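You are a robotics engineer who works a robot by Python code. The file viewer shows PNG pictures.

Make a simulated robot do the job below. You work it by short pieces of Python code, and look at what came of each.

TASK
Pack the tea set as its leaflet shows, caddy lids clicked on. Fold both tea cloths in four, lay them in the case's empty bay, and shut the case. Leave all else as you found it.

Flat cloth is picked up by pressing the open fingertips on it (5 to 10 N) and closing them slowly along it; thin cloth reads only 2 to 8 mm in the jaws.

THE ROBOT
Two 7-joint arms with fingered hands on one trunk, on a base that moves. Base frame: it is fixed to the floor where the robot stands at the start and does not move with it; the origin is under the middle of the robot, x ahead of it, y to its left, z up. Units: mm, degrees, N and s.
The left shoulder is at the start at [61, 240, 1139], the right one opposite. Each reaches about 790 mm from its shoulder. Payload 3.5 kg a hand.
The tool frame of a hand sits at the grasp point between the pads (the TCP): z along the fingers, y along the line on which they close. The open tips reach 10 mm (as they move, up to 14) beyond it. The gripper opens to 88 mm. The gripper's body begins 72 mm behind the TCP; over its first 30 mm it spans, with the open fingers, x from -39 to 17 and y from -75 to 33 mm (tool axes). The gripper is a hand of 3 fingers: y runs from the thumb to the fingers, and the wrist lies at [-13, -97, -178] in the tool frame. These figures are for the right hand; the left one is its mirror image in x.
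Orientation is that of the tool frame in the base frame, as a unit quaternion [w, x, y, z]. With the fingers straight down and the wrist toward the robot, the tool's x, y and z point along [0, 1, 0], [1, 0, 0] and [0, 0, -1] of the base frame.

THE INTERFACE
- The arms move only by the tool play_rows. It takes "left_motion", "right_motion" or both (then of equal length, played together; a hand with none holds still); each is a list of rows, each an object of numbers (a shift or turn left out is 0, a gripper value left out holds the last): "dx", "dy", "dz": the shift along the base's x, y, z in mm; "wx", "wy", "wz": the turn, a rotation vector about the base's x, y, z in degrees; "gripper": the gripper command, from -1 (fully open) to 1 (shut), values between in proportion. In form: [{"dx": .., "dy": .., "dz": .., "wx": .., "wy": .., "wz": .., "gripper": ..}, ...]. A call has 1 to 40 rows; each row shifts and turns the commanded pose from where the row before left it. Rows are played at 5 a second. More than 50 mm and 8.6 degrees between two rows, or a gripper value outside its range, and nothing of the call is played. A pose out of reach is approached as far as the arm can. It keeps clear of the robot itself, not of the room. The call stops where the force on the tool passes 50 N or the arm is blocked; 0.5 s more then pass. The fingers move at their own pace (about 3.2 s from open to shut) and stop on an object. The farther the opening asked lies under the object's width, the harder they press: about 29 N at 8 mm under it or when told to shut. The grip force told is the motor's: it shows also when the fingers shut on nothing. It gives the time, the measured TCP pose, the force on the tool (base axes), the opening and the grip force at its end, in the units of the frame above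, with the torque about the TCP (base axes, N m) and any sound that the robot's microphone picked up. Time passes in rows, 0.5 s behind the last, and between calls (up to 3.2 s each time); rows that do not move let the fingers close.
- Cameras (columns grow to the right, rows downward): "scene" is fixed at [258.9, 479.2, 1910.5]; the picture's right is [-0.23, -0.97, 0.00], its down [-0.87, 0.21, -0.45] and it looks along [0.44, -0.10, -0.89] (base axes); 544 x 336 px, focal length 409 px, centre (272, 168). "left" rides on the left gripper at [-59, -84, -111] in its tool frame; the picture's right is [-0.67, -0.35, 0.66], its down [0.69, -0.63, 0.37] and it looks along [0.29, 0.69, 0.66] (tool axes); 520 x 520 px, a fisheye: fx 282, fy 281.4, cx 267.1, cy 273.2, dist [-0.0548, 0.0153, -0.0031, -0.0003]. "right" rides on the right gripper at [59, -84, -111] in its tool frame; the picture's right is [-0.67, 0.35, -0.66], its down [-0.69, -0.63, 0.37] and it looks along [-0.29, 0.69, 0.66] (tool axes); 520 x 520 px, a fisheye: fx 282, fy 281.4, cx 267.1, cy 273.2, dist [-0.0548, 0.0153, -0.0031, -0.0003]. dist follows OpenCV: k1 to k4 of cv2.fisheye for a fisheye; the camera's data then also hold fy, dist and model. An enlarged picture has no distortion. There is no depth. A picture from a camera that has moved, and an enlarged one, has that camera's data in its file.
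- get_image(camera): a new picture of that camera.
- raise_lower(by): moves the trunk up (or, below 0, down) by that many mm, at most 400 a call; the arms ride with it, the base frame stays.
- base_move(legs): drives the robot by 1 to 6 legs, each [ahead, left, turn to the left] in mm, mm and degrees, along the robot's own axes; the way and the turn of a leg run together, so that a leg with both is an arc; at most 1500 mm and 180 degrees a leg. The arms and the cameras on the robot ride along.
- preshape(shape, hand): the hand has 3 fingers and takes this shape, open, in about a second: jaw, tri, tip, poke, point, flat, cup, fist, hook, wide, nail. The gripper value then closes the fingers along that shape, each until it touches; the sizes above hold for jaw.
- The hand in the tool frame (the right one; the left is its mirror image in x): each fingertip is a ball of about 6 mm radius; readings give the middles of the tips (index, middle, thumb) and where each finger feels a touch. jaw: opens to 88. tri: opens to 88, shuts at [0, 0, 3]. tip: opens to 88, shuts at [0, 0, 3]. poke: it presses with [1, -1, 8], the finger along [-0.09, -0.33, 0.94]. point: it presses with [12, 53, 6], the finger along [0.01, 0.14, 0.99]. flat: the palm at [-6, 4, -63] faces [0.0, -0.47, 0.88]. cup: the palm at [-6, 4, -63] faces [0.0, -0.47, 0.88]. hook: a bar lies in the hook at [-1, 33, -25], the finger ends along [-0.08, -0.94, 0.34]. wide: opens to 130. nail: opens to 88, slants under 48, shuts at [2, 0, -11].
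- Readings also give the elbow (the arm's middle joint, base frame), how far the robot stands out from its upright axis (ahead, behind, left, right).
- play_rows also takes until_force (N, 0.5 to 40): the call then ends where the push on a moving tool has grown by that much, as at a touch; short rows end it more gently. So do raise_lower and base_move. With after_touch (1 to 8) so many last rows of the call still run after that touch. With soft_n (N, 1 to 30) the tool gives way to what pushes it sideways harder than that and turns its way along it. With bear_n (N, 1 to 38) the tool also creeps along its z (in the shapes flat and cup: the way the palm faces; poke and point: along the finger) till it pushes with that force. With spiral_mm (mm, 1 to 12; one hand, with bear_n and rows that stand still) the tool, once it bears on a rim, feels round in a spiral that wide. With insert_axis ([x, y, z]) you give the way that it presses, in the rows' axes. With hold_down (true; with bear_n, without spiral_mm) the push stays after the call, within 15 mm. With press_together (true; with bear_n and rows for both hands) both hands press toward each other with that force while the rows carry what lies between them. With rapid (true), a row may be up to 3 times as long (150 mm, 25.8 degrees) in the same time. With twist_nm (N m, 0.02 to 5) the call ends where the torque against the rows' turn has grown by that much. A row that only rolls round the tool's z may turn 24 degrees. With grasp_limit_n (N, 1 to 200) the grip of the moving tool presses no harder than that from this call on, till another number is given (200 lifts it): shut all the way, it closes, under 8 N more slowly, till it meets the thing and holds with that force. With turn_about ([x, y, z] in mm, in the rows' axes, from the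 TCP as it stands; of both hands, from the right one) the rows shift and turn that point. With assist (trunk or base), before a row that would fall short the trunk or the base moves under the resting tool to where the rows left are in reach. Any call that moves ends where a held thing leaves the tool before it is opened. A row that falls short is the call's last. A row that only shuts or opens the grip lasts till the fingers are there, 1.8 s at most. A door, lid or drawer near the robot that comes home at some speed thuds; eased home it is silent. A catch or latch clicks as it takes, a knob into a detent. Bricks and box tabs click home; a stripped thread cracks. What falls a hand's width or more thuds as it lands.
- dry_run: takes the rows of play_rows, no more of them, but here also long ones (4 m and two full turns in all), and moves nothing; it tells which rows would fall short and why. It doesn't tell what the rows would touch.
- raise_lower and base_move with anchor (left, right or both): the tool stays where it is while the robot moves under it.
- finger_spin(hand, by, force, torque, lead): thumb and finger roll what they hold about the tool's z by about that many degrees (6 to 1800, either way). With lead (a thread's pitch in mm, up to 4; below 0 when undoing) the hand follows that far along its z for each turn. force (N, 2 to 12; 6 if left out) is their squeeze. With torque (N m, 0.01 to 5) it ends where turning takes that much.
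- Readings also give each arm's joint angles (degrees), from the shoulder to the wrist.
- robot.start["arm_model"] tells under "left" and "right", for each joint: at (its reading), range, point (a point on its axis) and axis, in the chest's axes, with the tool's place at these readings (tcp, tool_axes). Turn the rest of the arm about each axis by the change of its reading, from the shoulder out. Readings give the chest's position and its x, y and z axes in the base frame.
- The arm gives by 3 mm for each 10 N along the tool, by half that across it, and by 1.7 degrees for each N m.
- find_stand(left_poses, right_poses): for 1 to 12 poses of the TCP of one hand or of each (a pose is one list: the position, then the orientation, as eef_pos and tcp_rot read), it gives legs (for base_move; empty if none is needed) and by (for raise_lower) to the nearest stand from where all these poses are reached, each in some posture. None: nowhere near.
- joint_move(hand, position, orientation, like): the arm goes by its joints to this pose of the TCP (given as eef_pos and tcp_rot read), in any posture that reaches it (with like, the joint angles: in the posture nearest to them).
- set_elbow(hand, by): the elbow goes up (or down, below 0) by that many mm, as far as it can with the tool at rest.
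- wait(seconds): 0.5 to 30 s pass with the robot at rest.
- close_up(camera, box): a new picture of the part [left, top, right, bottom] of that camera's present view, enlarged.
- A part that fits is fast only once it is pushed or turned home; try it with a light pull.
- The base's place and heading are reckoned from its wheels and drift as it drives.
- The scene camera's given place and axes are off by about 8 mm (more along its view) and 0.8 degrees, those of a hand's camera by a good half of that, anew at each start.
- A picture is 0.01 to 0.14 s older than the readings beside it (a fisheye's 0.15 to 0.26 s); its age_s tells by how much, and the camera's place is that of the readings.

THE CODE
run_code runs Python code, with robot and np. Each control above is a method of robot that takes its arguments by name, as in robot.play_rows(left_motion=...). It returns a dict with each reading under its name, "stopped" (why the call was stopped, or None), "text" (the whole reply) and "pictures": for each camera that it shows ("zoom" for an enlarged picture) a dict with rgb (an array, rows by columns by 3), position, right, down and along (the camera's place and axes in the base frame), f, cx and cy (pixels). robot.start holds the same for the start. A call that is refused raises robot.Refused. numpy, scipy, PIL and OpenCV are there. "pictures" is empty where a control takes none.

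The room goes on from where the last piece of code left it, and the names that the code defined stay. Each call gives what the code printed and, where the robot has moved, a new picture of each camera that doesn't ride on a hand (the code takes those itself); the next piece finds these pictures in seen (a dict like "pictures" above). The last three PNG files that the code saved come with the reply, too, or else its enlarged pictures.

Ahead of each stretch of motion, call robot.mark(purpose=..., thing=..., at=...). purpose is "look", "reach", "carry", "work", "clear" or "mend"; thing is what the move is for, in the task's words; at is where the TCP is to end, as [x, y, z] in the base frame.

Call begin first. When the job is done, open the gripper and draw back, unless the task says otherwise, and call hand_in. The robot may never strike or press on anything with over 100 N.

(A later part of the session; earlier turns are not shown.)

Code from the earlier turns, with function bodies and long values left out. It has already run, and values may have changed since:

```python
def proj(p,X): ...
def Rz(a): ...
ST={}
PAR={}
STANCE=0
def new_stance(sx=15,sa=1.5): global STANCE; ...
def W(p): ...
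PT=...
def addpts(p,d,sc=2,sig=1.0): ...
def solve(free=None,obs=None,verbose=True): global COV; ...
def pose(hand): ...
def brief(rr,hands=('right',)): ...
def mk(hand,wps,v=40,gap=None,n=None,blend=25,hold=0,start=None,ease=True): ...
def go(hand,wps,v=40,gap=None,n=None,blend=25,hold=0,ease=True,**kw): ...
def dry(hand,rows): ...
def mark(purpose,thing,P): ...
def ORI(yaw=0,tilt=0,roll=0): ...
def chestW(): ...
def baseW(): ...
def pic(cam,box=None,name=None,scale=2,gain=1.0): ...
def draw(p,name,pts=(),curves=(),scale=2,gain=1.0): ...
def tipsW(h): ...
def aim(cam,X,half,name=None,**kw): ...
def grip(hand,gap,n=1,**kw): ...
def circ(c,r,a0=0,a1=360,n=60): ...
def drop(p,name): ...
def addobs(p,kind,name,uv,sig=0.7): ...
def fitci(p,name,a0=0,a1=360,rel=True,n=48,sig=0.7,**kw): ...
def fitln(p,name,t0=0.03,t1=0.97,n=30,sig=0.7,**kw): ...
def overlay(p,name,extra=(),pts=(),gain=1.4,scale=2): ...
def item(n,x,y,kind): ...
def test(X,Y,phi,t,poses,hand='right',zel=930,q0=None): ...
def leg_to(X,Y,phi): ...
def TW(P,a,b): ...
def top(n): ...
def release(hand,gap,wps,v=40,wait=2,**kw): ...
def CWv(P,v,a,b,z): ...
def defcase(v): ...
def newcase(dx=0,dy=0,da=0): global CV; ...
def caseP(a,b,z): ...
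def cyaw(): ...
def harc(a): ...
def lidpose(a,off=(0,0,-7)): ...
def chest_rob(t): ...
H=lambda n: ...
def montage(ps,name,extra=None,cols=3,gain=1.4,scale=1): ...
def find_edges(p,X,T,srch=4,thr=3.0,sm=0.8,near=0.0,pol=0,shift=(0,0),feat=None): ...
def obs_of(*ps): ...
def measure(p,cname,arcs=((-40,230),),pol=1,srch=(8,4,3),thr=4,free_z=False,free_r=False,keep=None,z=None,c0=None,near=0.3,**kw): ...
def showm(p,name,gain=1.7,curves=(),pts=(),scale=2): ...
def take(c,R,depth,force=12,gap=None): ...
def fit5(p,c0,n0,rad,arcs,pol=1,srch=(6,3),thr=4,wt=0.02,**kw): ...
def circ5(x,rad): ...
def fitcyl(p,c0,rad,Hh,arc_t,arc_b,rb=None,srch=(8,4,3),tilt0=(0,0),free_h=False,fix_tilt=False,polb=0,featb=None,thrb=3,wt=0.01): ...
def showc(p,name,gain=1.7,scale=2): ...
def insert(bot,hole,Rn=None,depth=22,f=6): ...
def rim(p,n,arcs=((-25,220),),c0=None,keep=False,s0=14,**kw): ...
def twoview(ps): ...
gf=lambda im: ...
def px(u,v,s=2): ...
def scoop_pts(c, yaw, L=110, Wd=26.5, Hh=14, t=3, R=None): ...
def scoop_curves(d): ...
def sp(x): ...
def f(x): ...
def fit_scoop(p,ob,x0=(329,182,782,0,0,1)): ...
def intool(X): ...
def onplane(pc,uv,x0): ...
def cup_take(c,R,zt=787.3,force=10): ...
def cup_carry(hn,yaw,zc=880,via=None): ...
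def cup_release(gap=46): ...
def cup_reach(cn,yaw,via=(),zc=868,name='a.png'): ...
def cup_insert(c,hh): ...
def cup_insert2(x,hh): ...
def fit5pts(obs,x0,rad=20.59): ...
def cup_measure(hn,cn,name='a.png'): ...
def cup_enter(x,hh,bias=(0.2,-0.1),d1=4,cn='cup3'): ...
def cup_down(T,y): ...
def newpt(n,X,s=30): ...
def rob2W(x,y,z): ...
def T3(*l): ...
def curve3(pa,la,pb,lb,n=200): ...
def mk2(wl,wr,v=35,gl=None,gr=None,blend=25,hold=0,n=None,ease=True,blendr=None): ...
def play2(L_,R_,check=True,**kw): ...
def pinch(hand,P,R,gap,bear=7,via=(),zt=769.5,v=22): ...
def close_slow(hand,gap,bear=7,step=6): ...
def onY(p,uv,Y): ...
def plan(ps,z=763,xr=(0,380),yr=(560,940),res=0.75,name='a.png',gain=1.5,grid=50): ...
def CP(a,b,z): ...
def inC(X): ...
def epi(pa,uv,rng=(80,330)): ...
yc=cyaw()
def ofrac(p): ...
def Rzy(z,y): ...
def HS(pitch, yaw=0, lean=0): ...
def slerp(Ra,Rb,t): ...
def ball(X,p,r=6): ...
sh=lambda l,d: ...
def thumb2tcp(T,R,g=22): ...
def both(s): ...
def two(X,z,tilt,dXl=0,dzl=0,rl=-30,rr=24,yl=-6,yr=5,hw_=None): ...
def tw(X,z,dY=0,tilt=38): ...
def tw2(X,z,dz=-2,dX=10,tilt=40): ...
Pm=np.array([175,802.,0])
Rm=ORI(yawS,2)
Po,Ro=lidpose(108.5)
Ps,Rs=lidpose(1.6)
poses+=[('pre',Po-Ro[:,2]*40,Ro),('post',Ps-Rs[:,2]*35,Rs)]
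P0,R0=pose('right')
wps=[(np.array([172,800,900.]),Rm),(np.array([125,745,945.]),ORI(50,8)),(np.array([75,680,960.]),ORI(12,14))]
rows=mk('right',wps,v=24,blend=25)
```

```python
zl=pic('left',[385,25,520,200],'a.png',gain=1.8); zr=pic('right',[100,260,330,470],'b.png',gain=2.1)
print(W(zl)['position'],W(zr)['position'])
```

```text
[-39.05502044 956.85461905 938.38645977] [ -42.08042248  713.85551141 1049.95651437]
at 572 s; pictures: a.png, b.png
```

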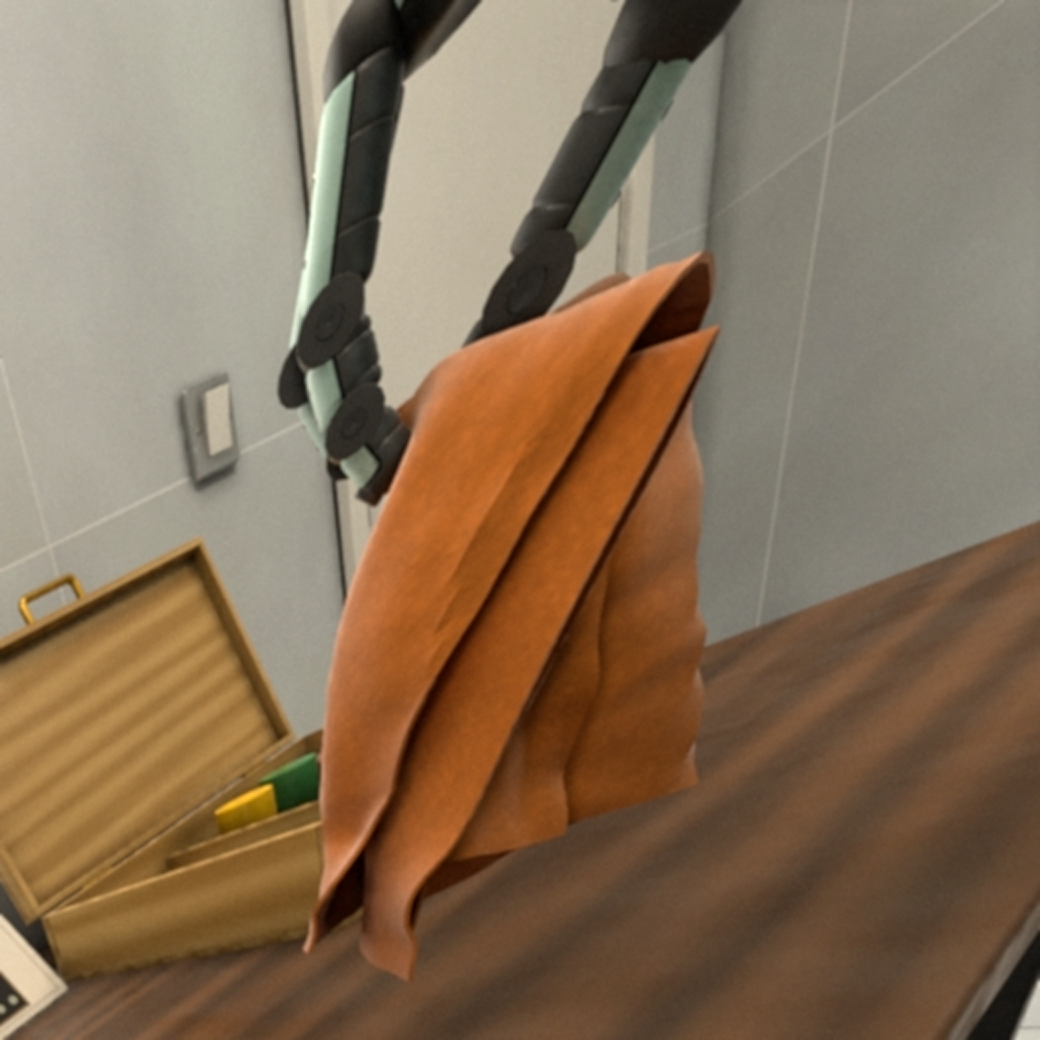

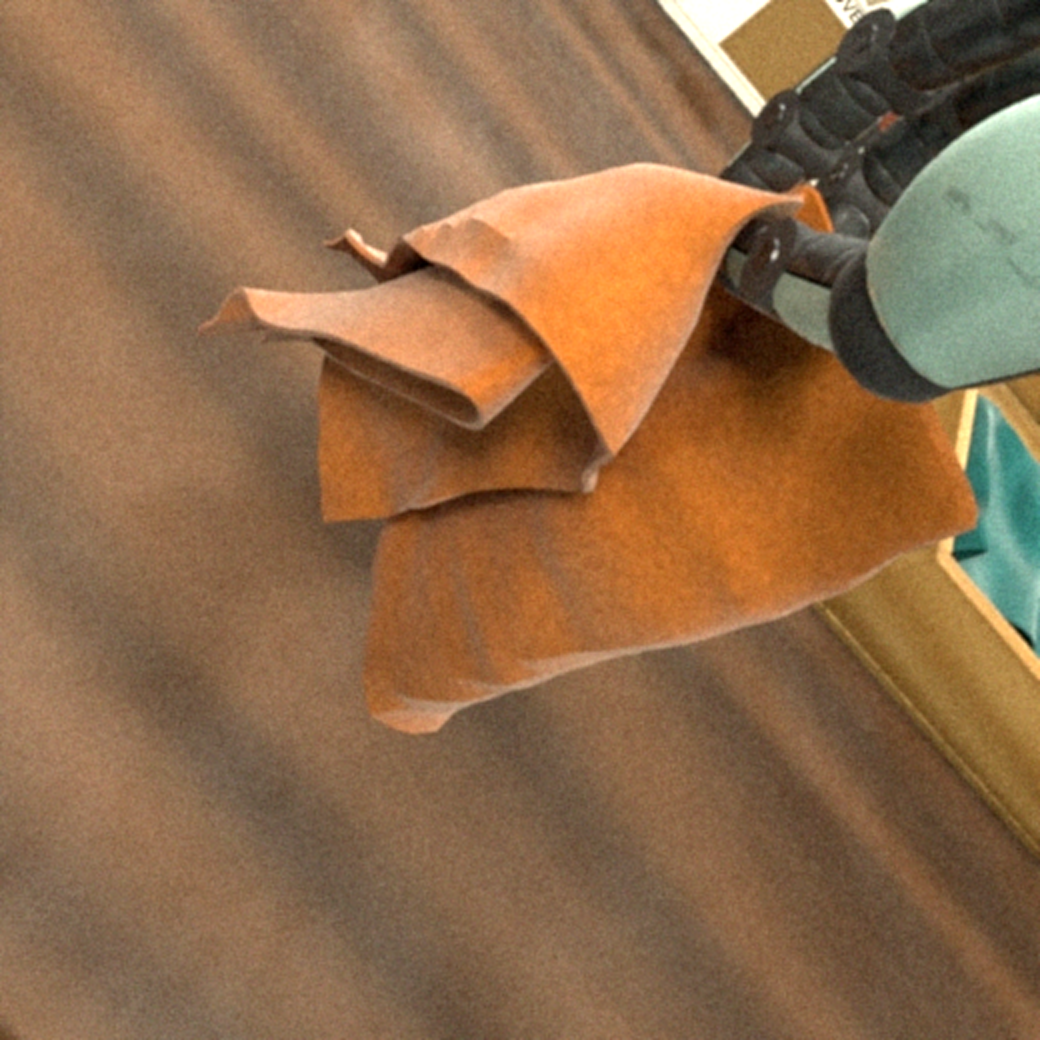

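```python
P0,R0=pose('right')
for nm,a,b in [('outer apex L',(707,255),(608,458)),('inner apex L',(718,327),(480,428)),('C',(308,952),(326,243)),('D',(408,980),(198,330)),('A',(566,834),(325,521)),('apex R',(620,273),(975,525)),('fold end thumb',(696,785),(420,733))]:
    X,e=T3((zl,a),(zr,b)); print(nm,X.round(),e,'rel',(Rz(-12)@(X-P0)).round())
```

```text
outer apex L [ 33. 680. 956.] [3.0, 3.0] rel [-40.  10.  -4.]
inner apex L [ 29. 693. 944.] [1.6, 1.6] rel [-42.  23. -16.]
C [ 92. 732. 846.] [0.6, 0.6] rel [  28.   48. -114.]
D [ 65. 733. 832.] [0.7, 0.7] rel [   2.   55. -128.]
A [ 49. 684. 850.] [0.1, 0.1] rel [ -24.   11. -109.]
apex R [ 63. 628. 969.] [0.4, 0.4] rel [-22. -48.   9.]
fold end thumb [ 40. 638. 841.] [0.9, 0.9] rel [ -43.  -33. -119.]
at 572 s; pictures: none, as the robot has not moved
```

```python
leg=leg_to(-268,625,0); print(leg)
mark('carry','orange tea cloth',pose('right')[0]+[117,-135,0])
r=brief(robot.base_move(legs=[leg]),('left','right'))
new_stance(8,0.8); print(baseW())
pl=pic('left'); pr=pic('right')
names=['lfBL','lfBR','lfTR','c_LF@1','c_LB@1','i_LF@1','t_LF']
for n in names: print(n,PT[n](PAR).round(1),((proj(W(pl),PT[n](PAR))[0]+.5)*2-.5).round(),((proj(W(pr),PT[n](PAR))[0]+.5)*2-.5).round())
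draw(pl,'a.png',pts=[PT[n](PAR) for n in names],gain=1.7); draw(pr,'b.png',pts=[PT[n](PAR) for n in names],gain=2.0)
```

```text
[117.39734491347787, -133.4062010627949, 0.8039227325537239]
t=573.9 stop=None
 left: W[208.9 814.8 850.4] rot[-20.1 -22.2 -14.5] F[1.  0.6 0. ] gap 15.0 grip 0.0 elbow [-116. 1135.  974.] q[22, 68, -28, 129, 40, -41, 69]
 right: W[191.7 554.  960.6] rot[ -0.1 -13.9  13. ] F[-0.7 -0.  -1.9] gap 6.2 grip 20.1 elbow [  39.  304. 1311.] q[140, 53, -125, 138, 57, -67, 143]
[-2.67259134e+02  6.28296804e+02 -3.92273255e-03]
lfBL [397.5 955.  763. ] [326. 750.] [189. 269.]
lfBR [417.1 536.1 767.5] [752. 407.] [463. 628.]
lfTR [ 569.2  543.1 1025.4] [528. 191.] [739. 403.]
c_LF@1 [207.4 500.1 831. ] [974. 312.] [405. 835.]
c_LB@1 [454.5 505.  831. ] [718. 328.] [560. 602.]
i_LF@1 [215.6 492.2 831. ] [966. 308.] [424. 834.]
t_LF [ -12.6 1192.   757. ] [ 191. 1321.] [-173.  198.]
at 574 s; pictures: scene, a.png, b.png
```

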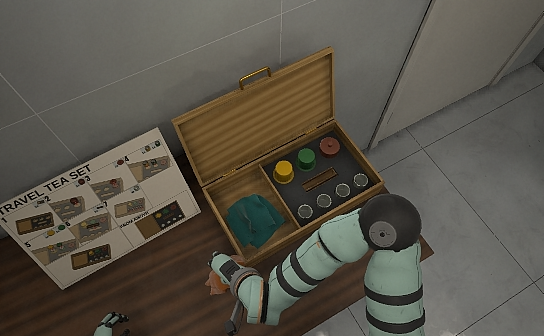

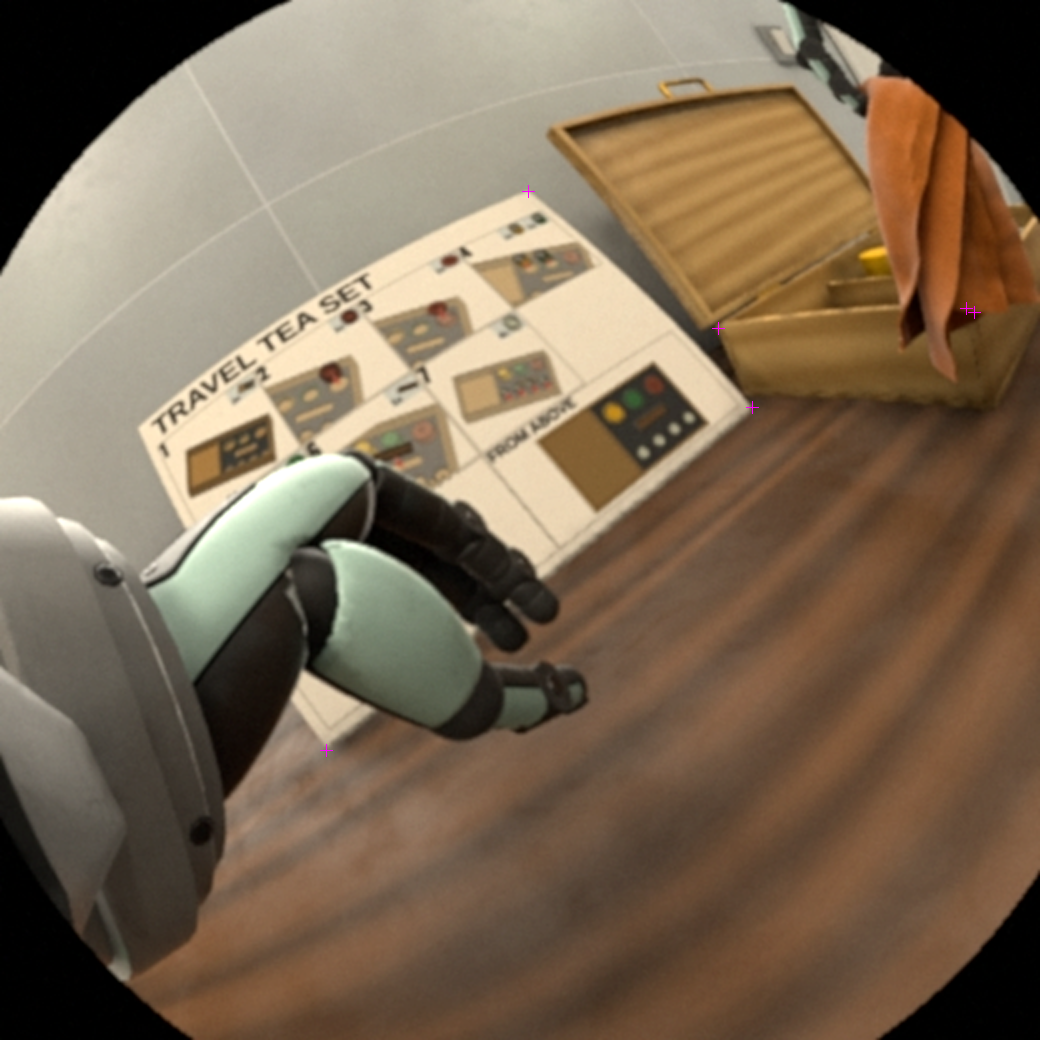

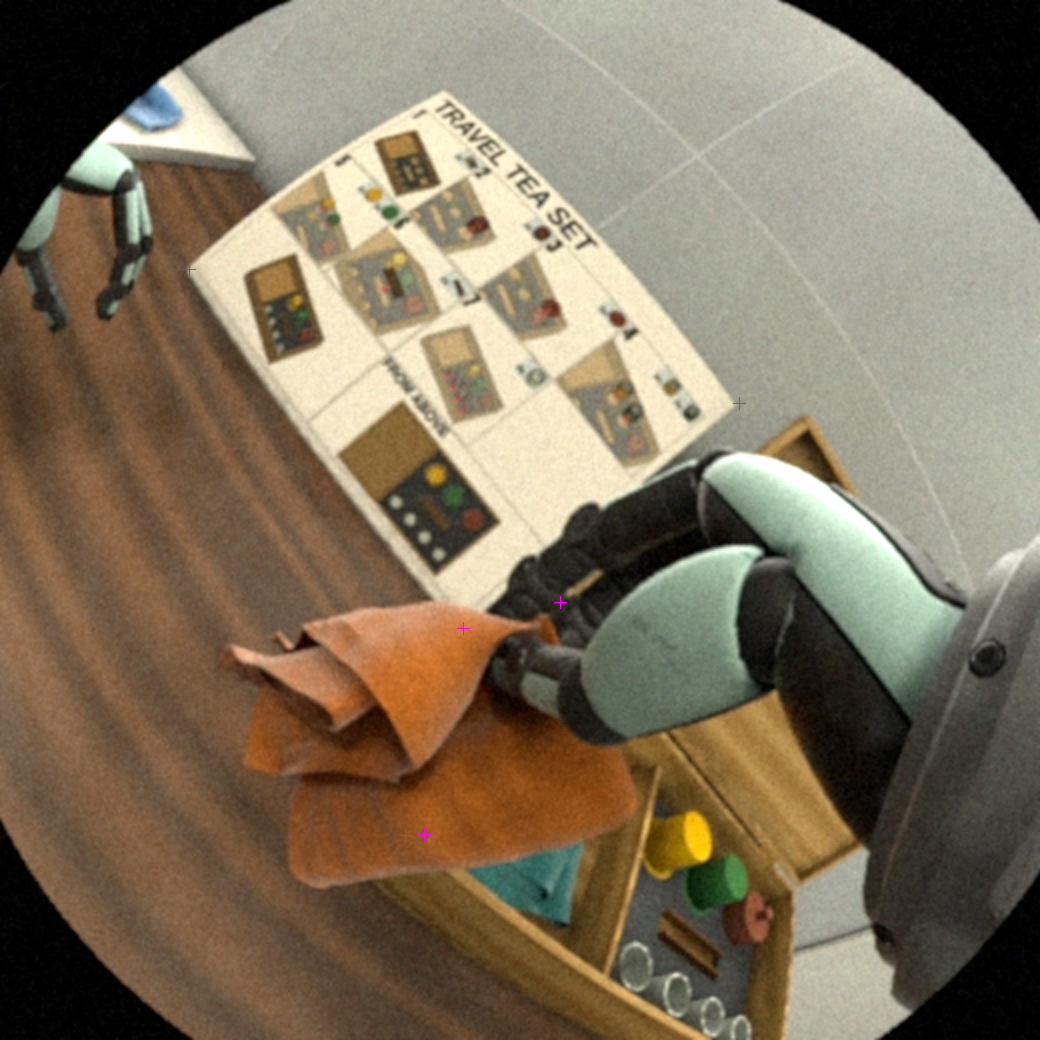

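```python
addpts(pl,{'lfBL':(329,746),'lfBR':(753,407),'lfTR':(528,190),'c_LB@1':(719,328)}); addpts(pr,{'lfBL':(189,271),'lfTR':(738,403)})
solve(free=[k for k in PAR if k.startswith(f'D{STANCE}')]); print(baseW())
wps=[(np.array([174,440,950.]),ORI(3,-4)),(np.array([176,408,898.]),ORI(yc,-6)),(np.array([225,407,875.]),ORI(yc,-9)),(np.array([278,407,858.]),ORI(yc,-12))]
rows=mk('right',wps,v=22,blend=25); print(len(rows)); dry('right',rows)
```

```text
rms 1.51
[-2.68138541e+02  6.30307731e+02 -1.80514615e-02]
15
every row is in reach
right fingertips at the last pose, as now bent (base frame): [[630.0, 397.0, 853.0], [633.0, 380.0, 855.0], [623.0, 388.0, 858.0]]
at 576 s; pictures: scene
```

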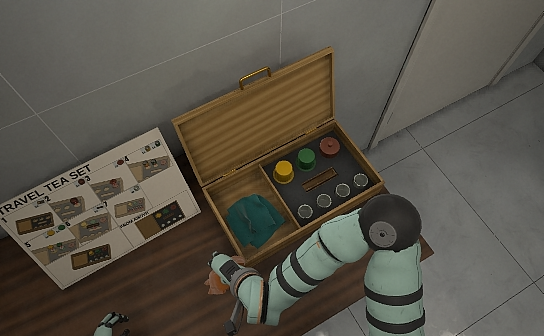

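```python
mark('carry','orange tea cloth',wps[-1][0])
r=brief(robot.play_rows(right_motion=rows+[{}]))
pr=pic('right',None,'b.png',gain=2.0)
zl=aim('left',np.array([240,410,840]),50,'a.png',gain=1.8)
zs=aim('scene',np.array([270,410,820]),60,'c.png',gain=1.5)
```

```text
t=579.4 stop=None
 right: W[278.1 407.  857.4] rot[-0.3 11.8  1.2] F[-0.4 -0.6 -0.6] gap 5.6 grip 19.9 elbow [  49.  221. 1212.] q[115, 66, -120, 106, 88, -50, 84]
  > right joints allow a turn about the tool's z of: [100.0, -120.0]
at 580 s; pictures: scene, b.png, a.png, c.png
```

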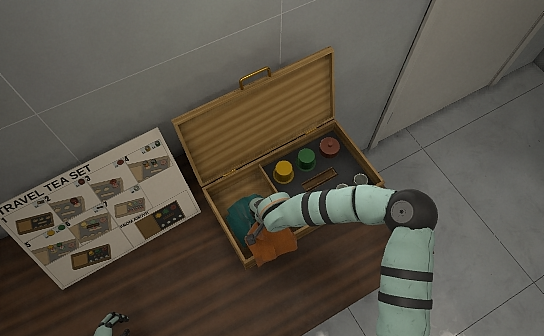

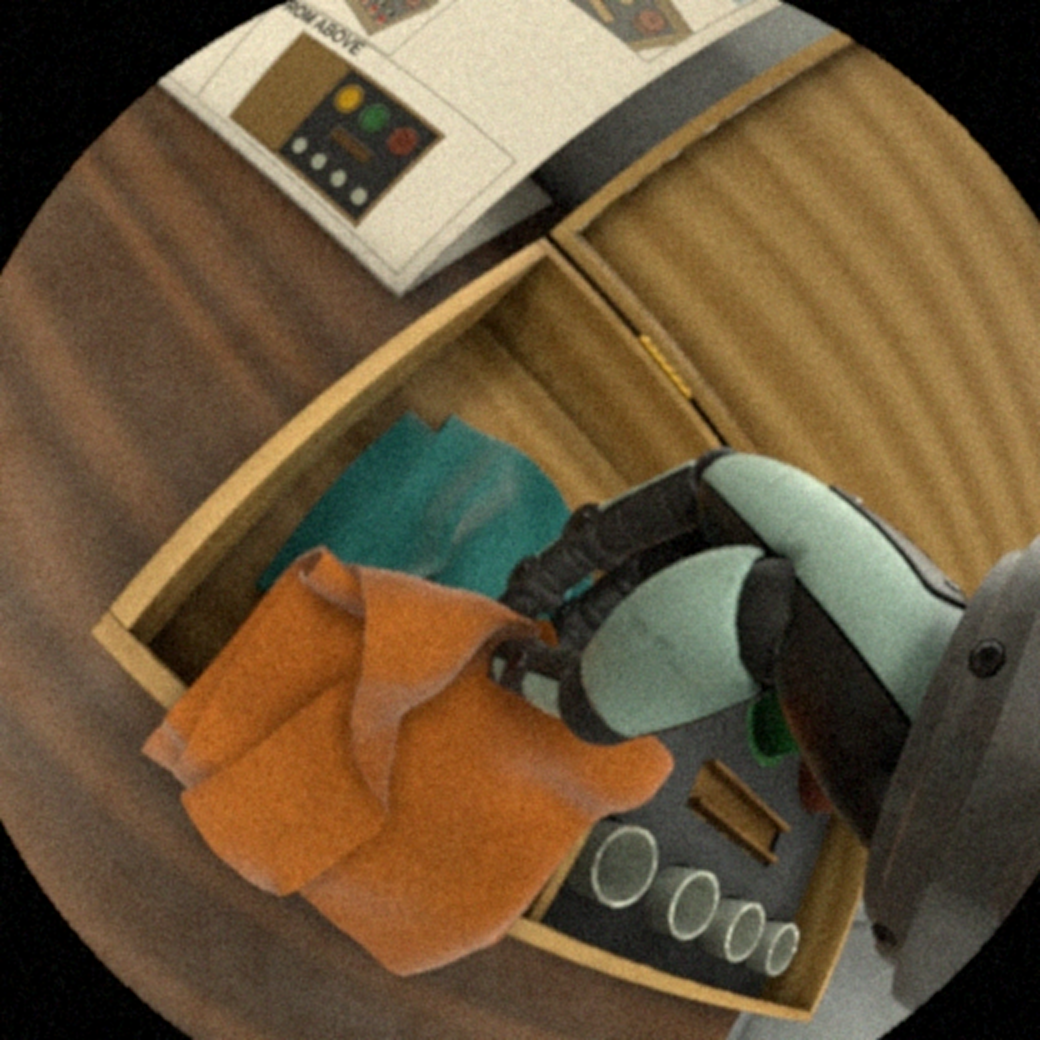

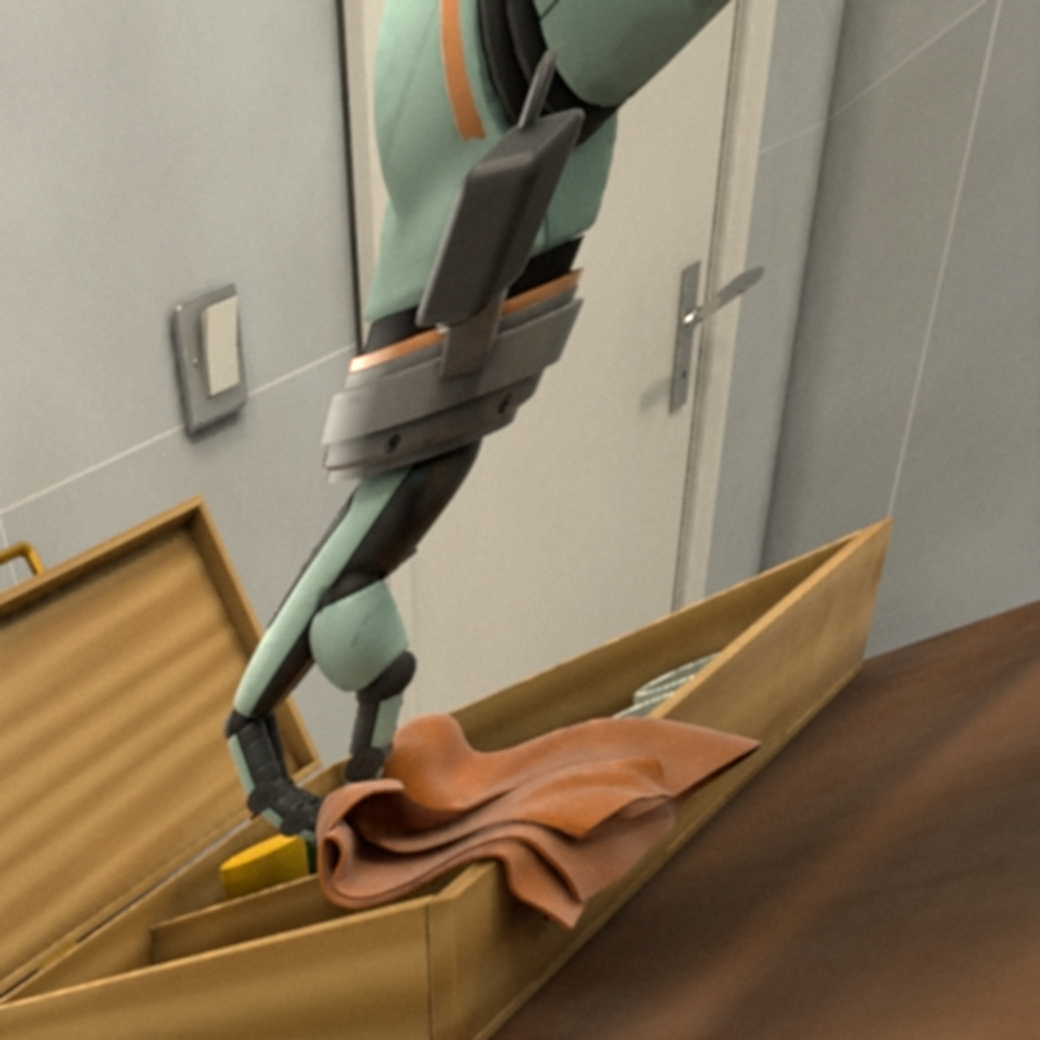

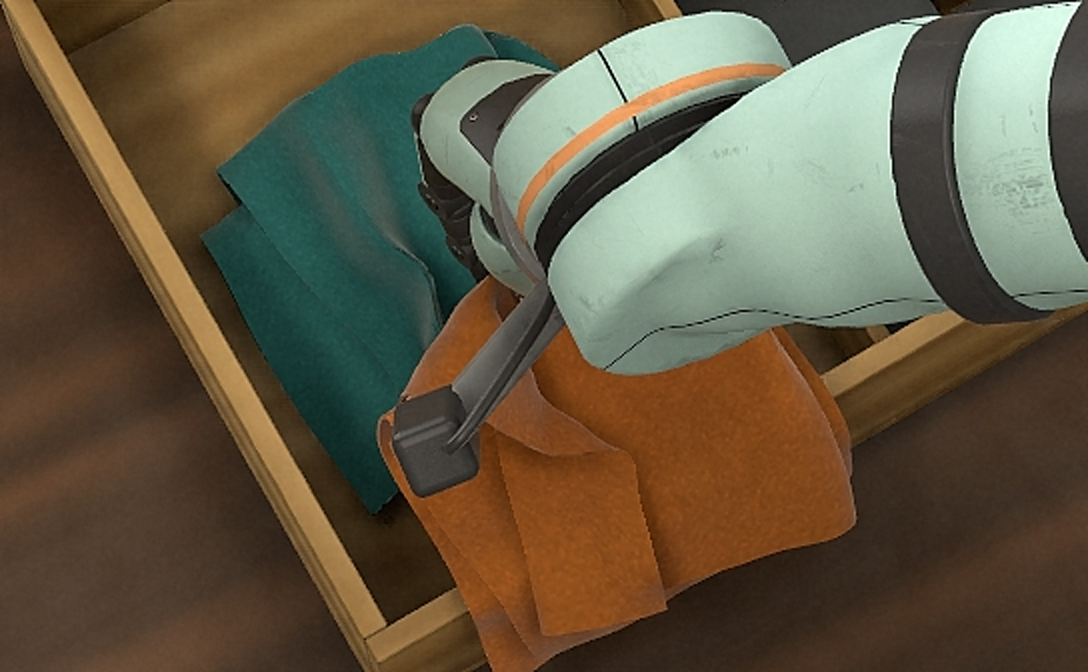

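```python
zr=pic('right',[60,255,290,485],'b.png',gain=2.1)
zl=aim('left',np.array([225,440,845]),26,'a.png',gain=1.9)
zs=aim('scene',np.array([215,420,850]),45,'c.png',gain=1.6)
print(W(zl)['position'],W(zr)['position'])
```

```text
[ 73.41231493 831.28446038 938.38821821] [219.13477774 464.52703364 984.85455708]
at 580 s; pictures: b.png, a.png, c.png
```

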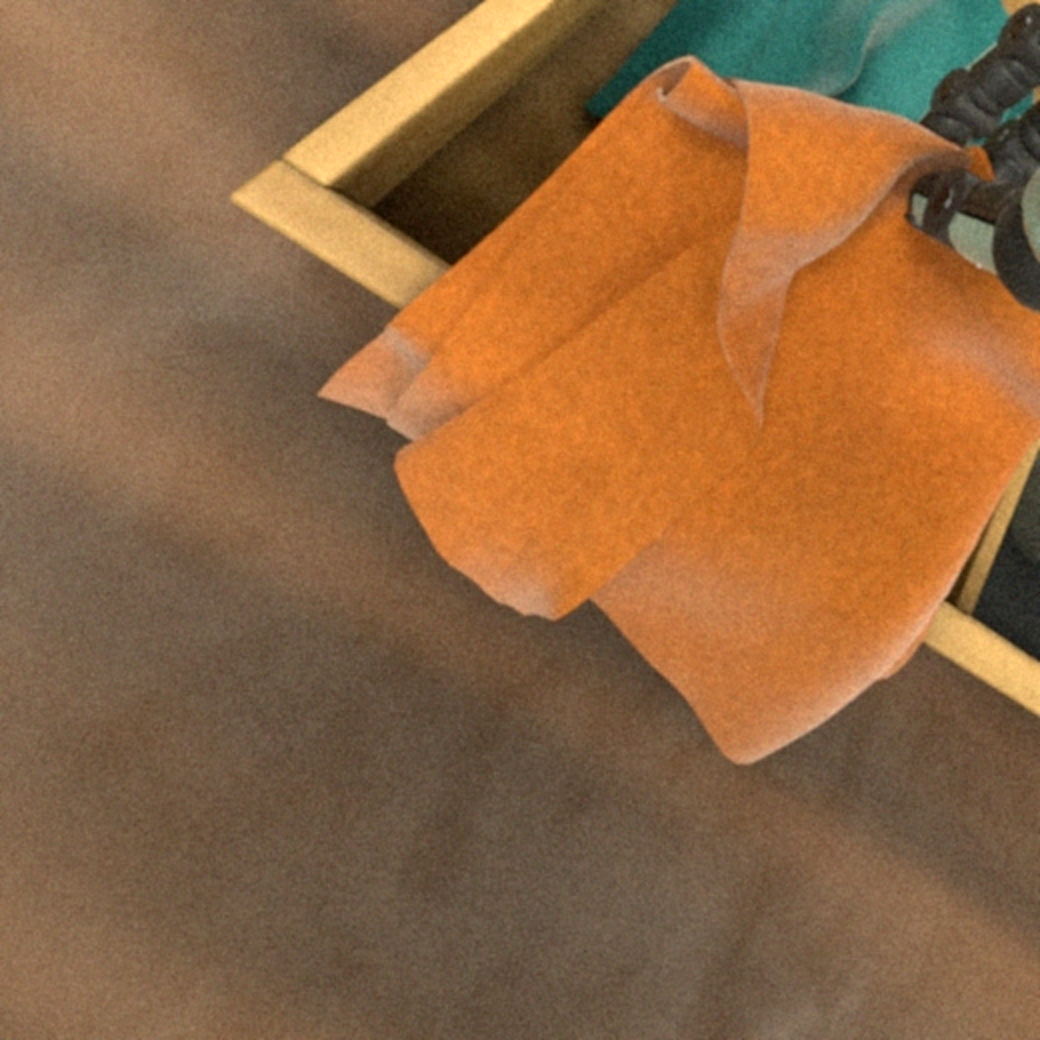

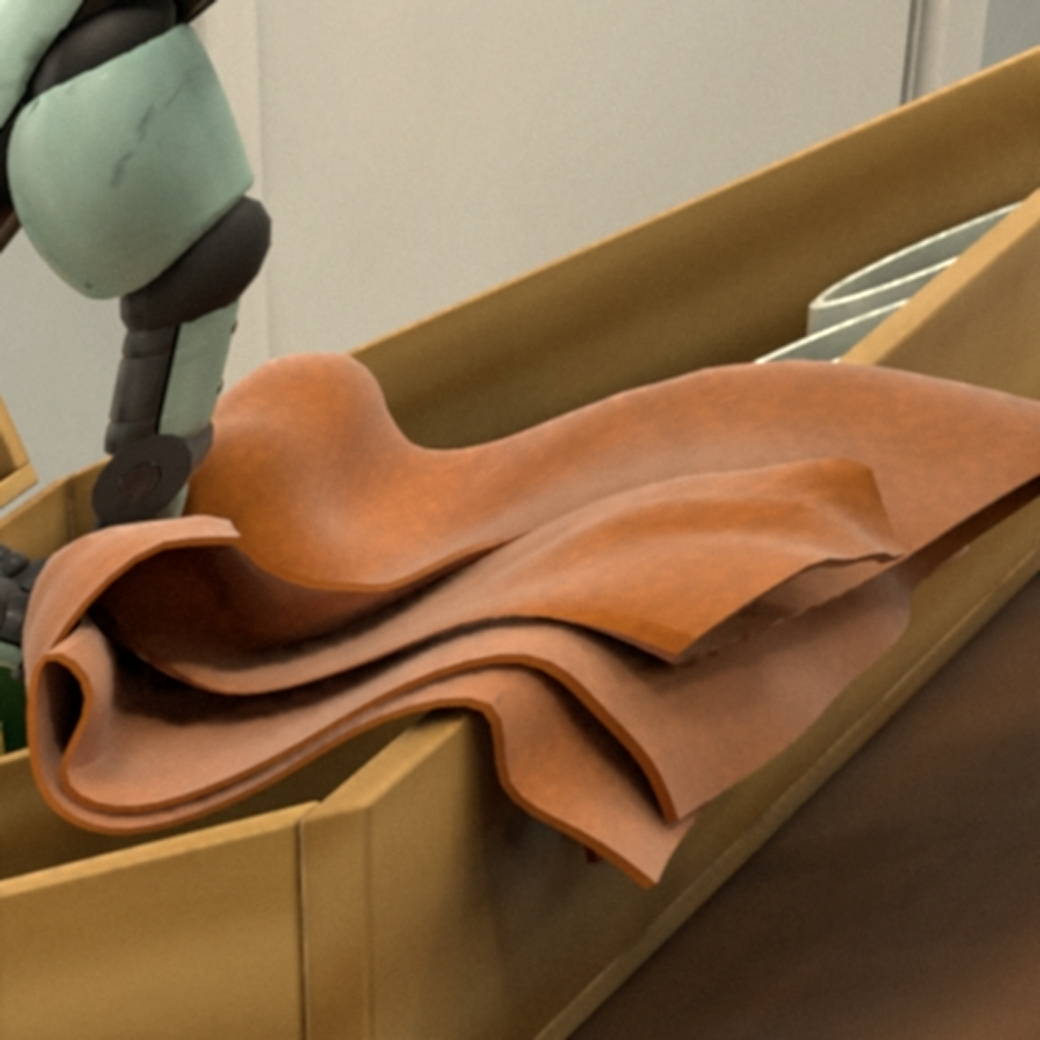

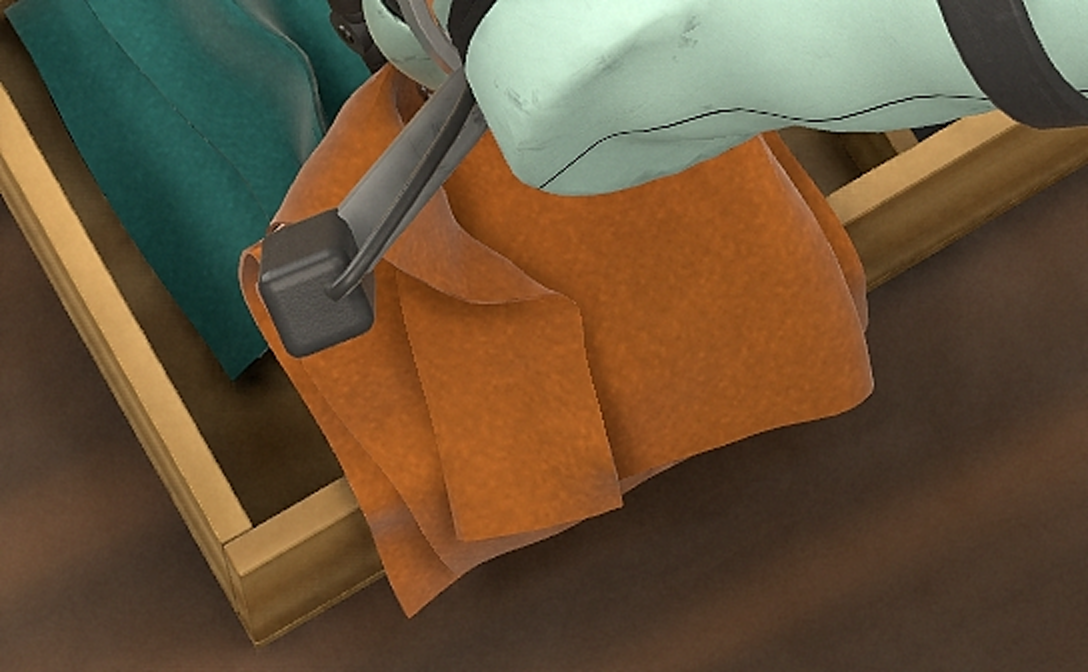

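```python
import inspect
print(pose('right'),pose('left'))
zr=aim('right',[230,410,850],130,'a.png',gain=1.3)
zl=aim('left',[230,410,850],80,'b.png',gain=1.3)
zs=aim('scene',[260,410,850],60,'c.png',gain=1.3)
```

```text
(array([278.1214852 , 406.95065395, 857.4       ]), array([[-0.02207873,  0.97858155, -0.20467212],
       [ 0.99973856,  0.02039333, -0.01034055],
       [-0.00594513, -0.20484692, -0.97877597]])) (array([208.0592368 , 816.60310586, 850.4       ]), array([[ 0.36124758,  0.8964432 ,  0.25669003],
       [ 0.8765859 , -0.23261076, -0.4212949 ],
       [-0.31795809,  0.37720263, -0.86983954]]))
at 580 s; pictures: a.png, b.png, c.png
```

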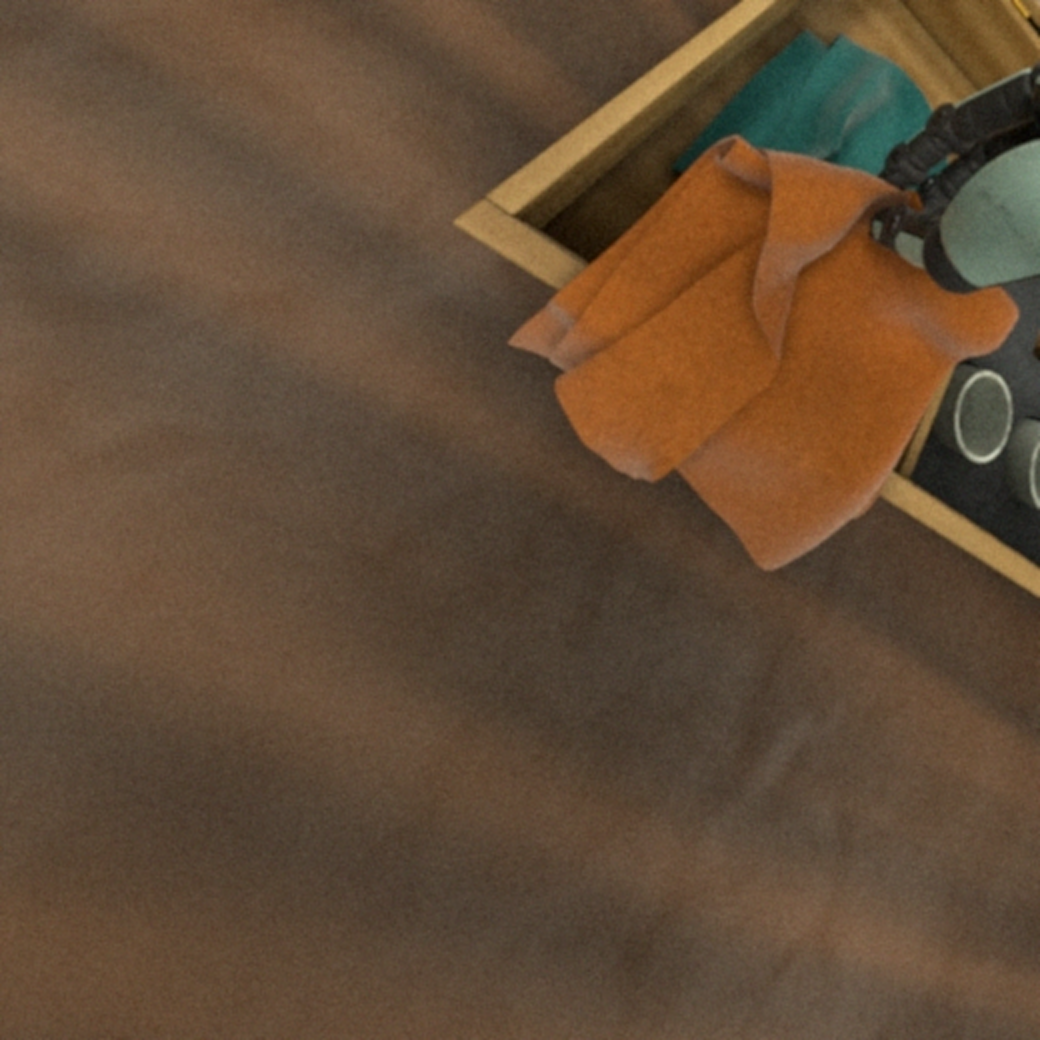

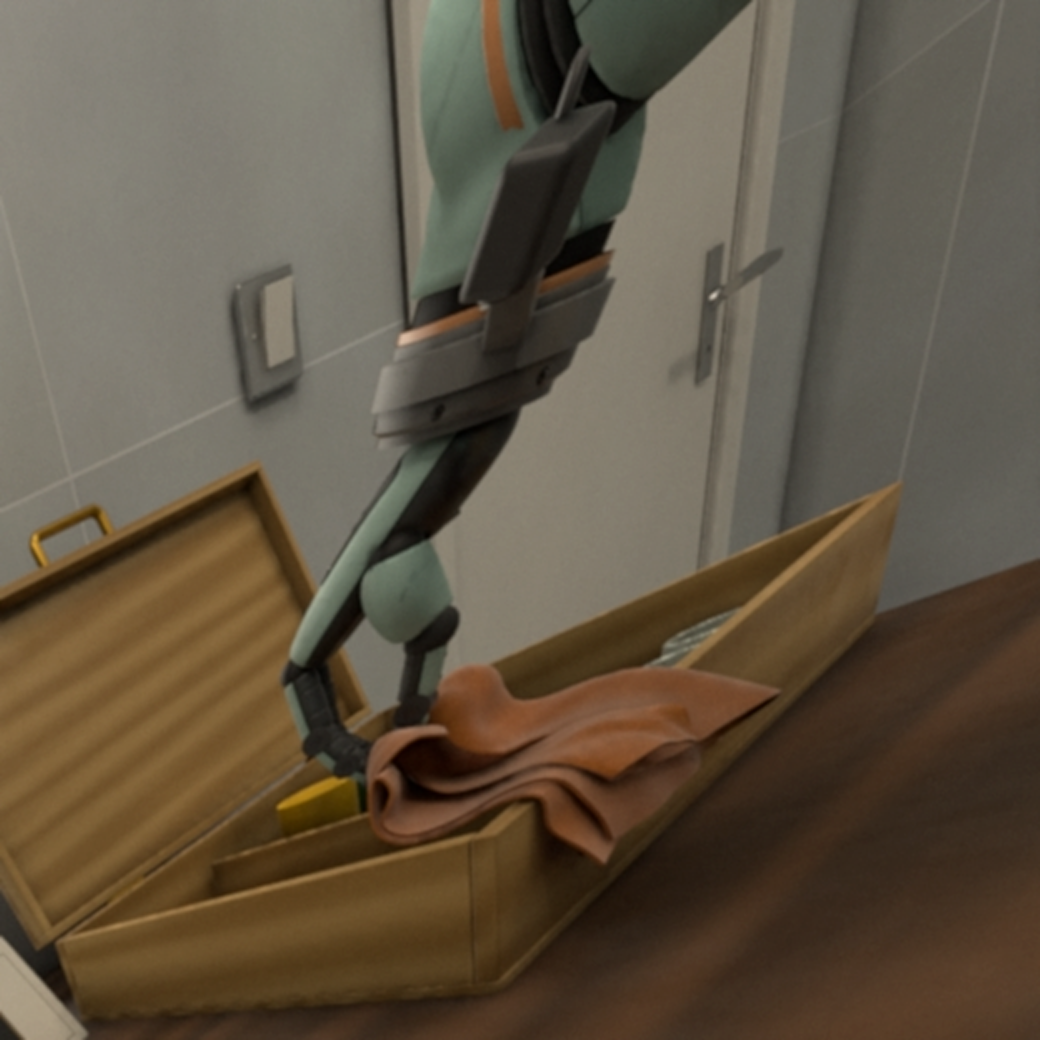

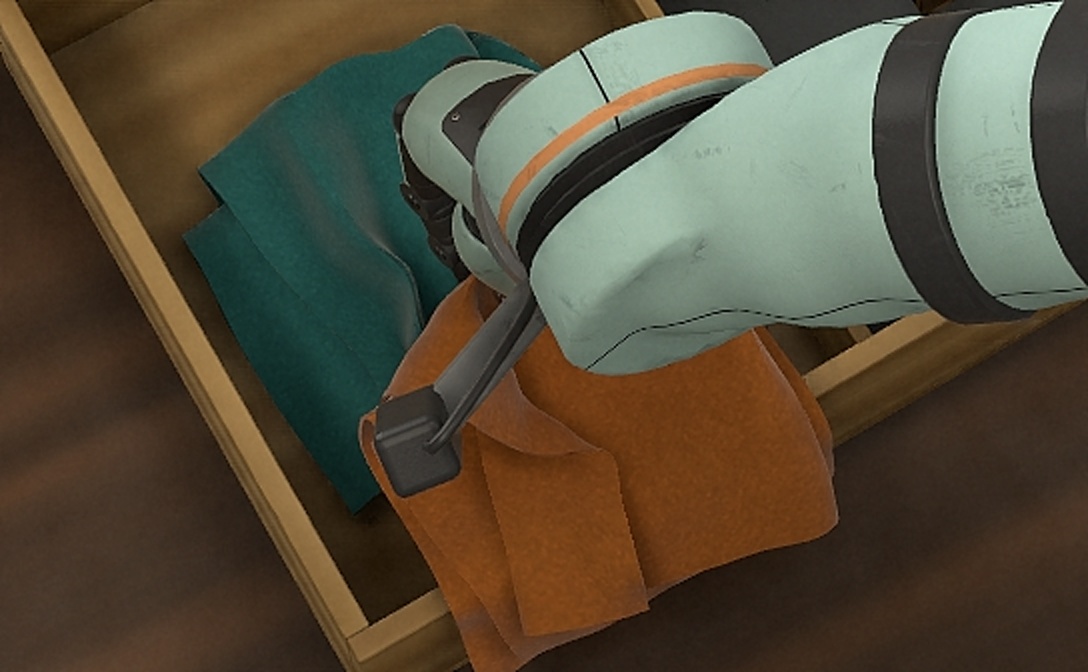

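```python
zr=aim('right',[235,410,850],75,'a.png',gain=1.4)
zl=aim('left',[230,430,850],45,'b.png',gain=1.5)
zs=aim('scene',[230,410,850],45,'c.png',gain=1.4)
print(pic('right')['rgb'].shape)
```

```text
(520, 520, 3)
at 580 s; pictures: a.png, b.png, c.png
```

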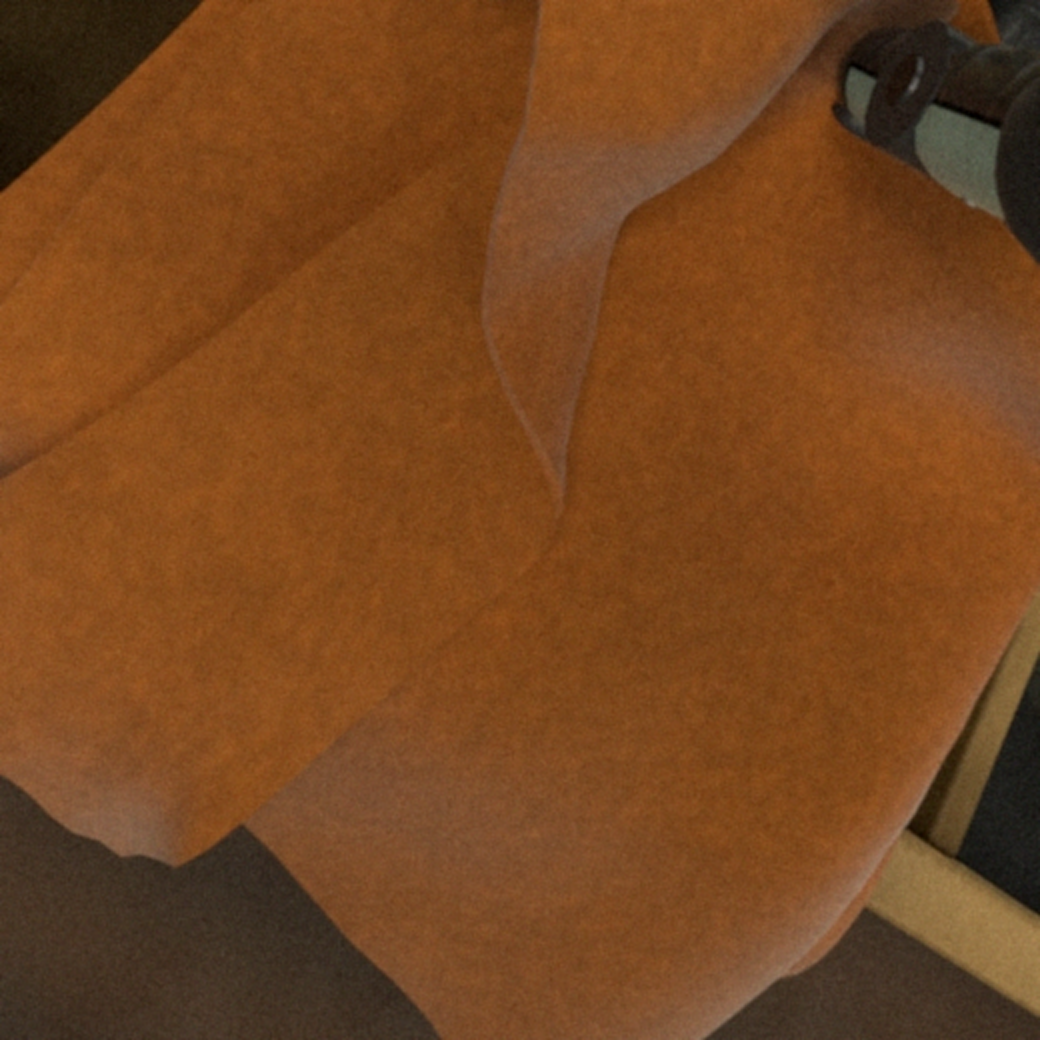

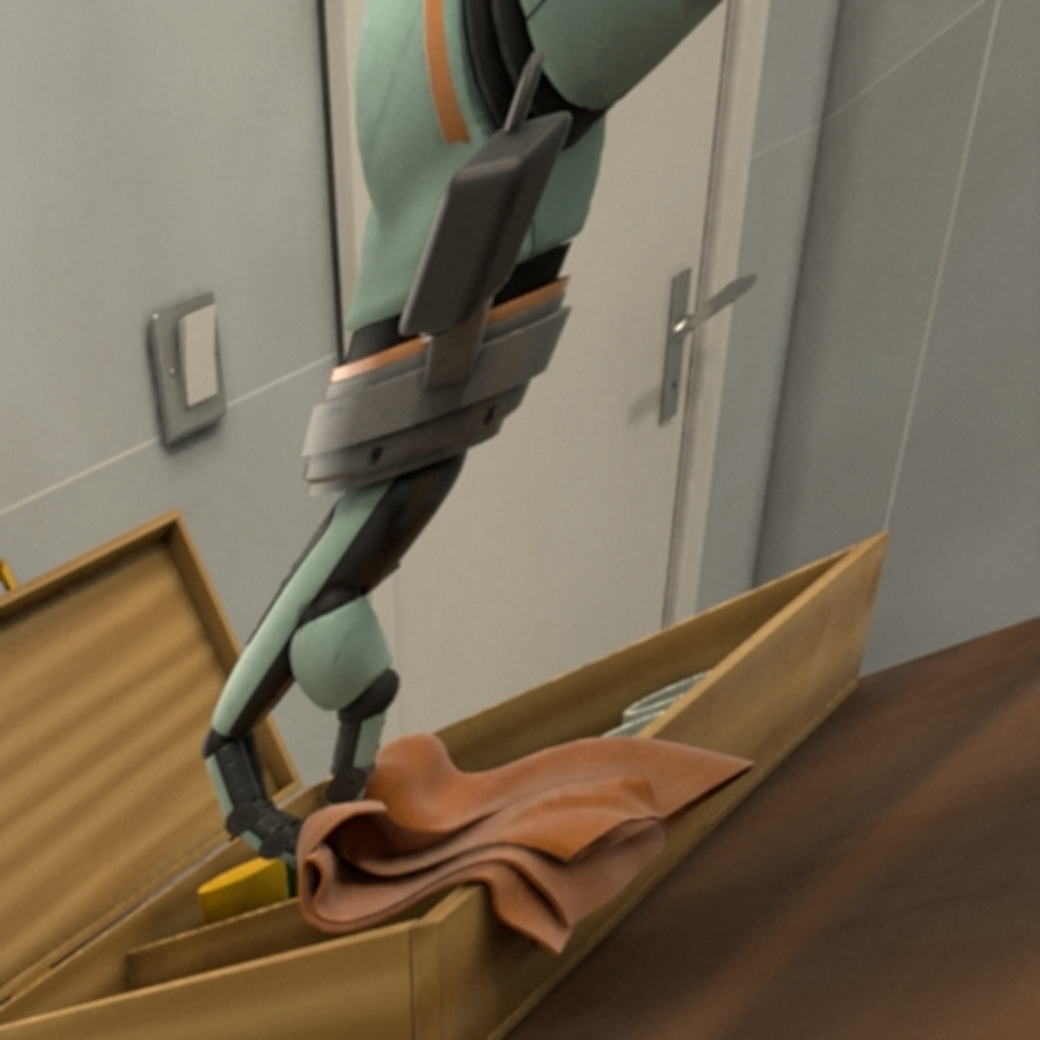

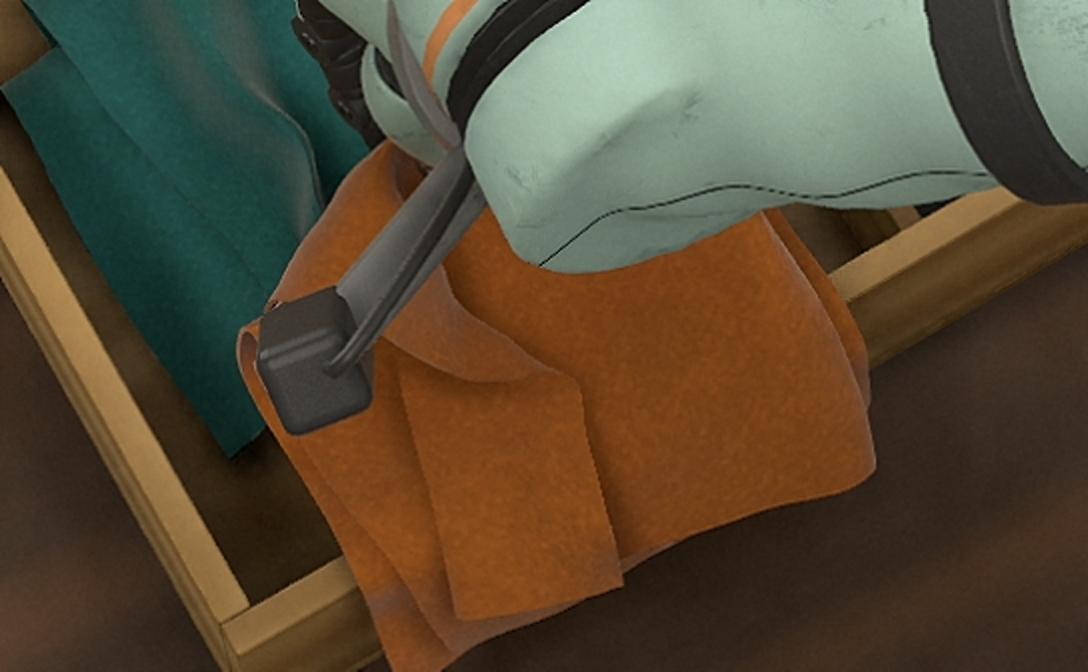

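```python
pl=pic('left',name='c.png')
print(proj(W(pl),[230,430,850]))
zr=aim('right',[245,415,850],100,'a.png',gain=1.4)
u,v=proj(W(pl),[225,430,845])[0]
zl=pic('left',[u-22,v-40,min(519,u+22),v+40],'b.png',gain=1.5)
```

```text
[[482.00343435 127.91094445]]
at 580 s; pictures: c.png, a.png, b.png
```

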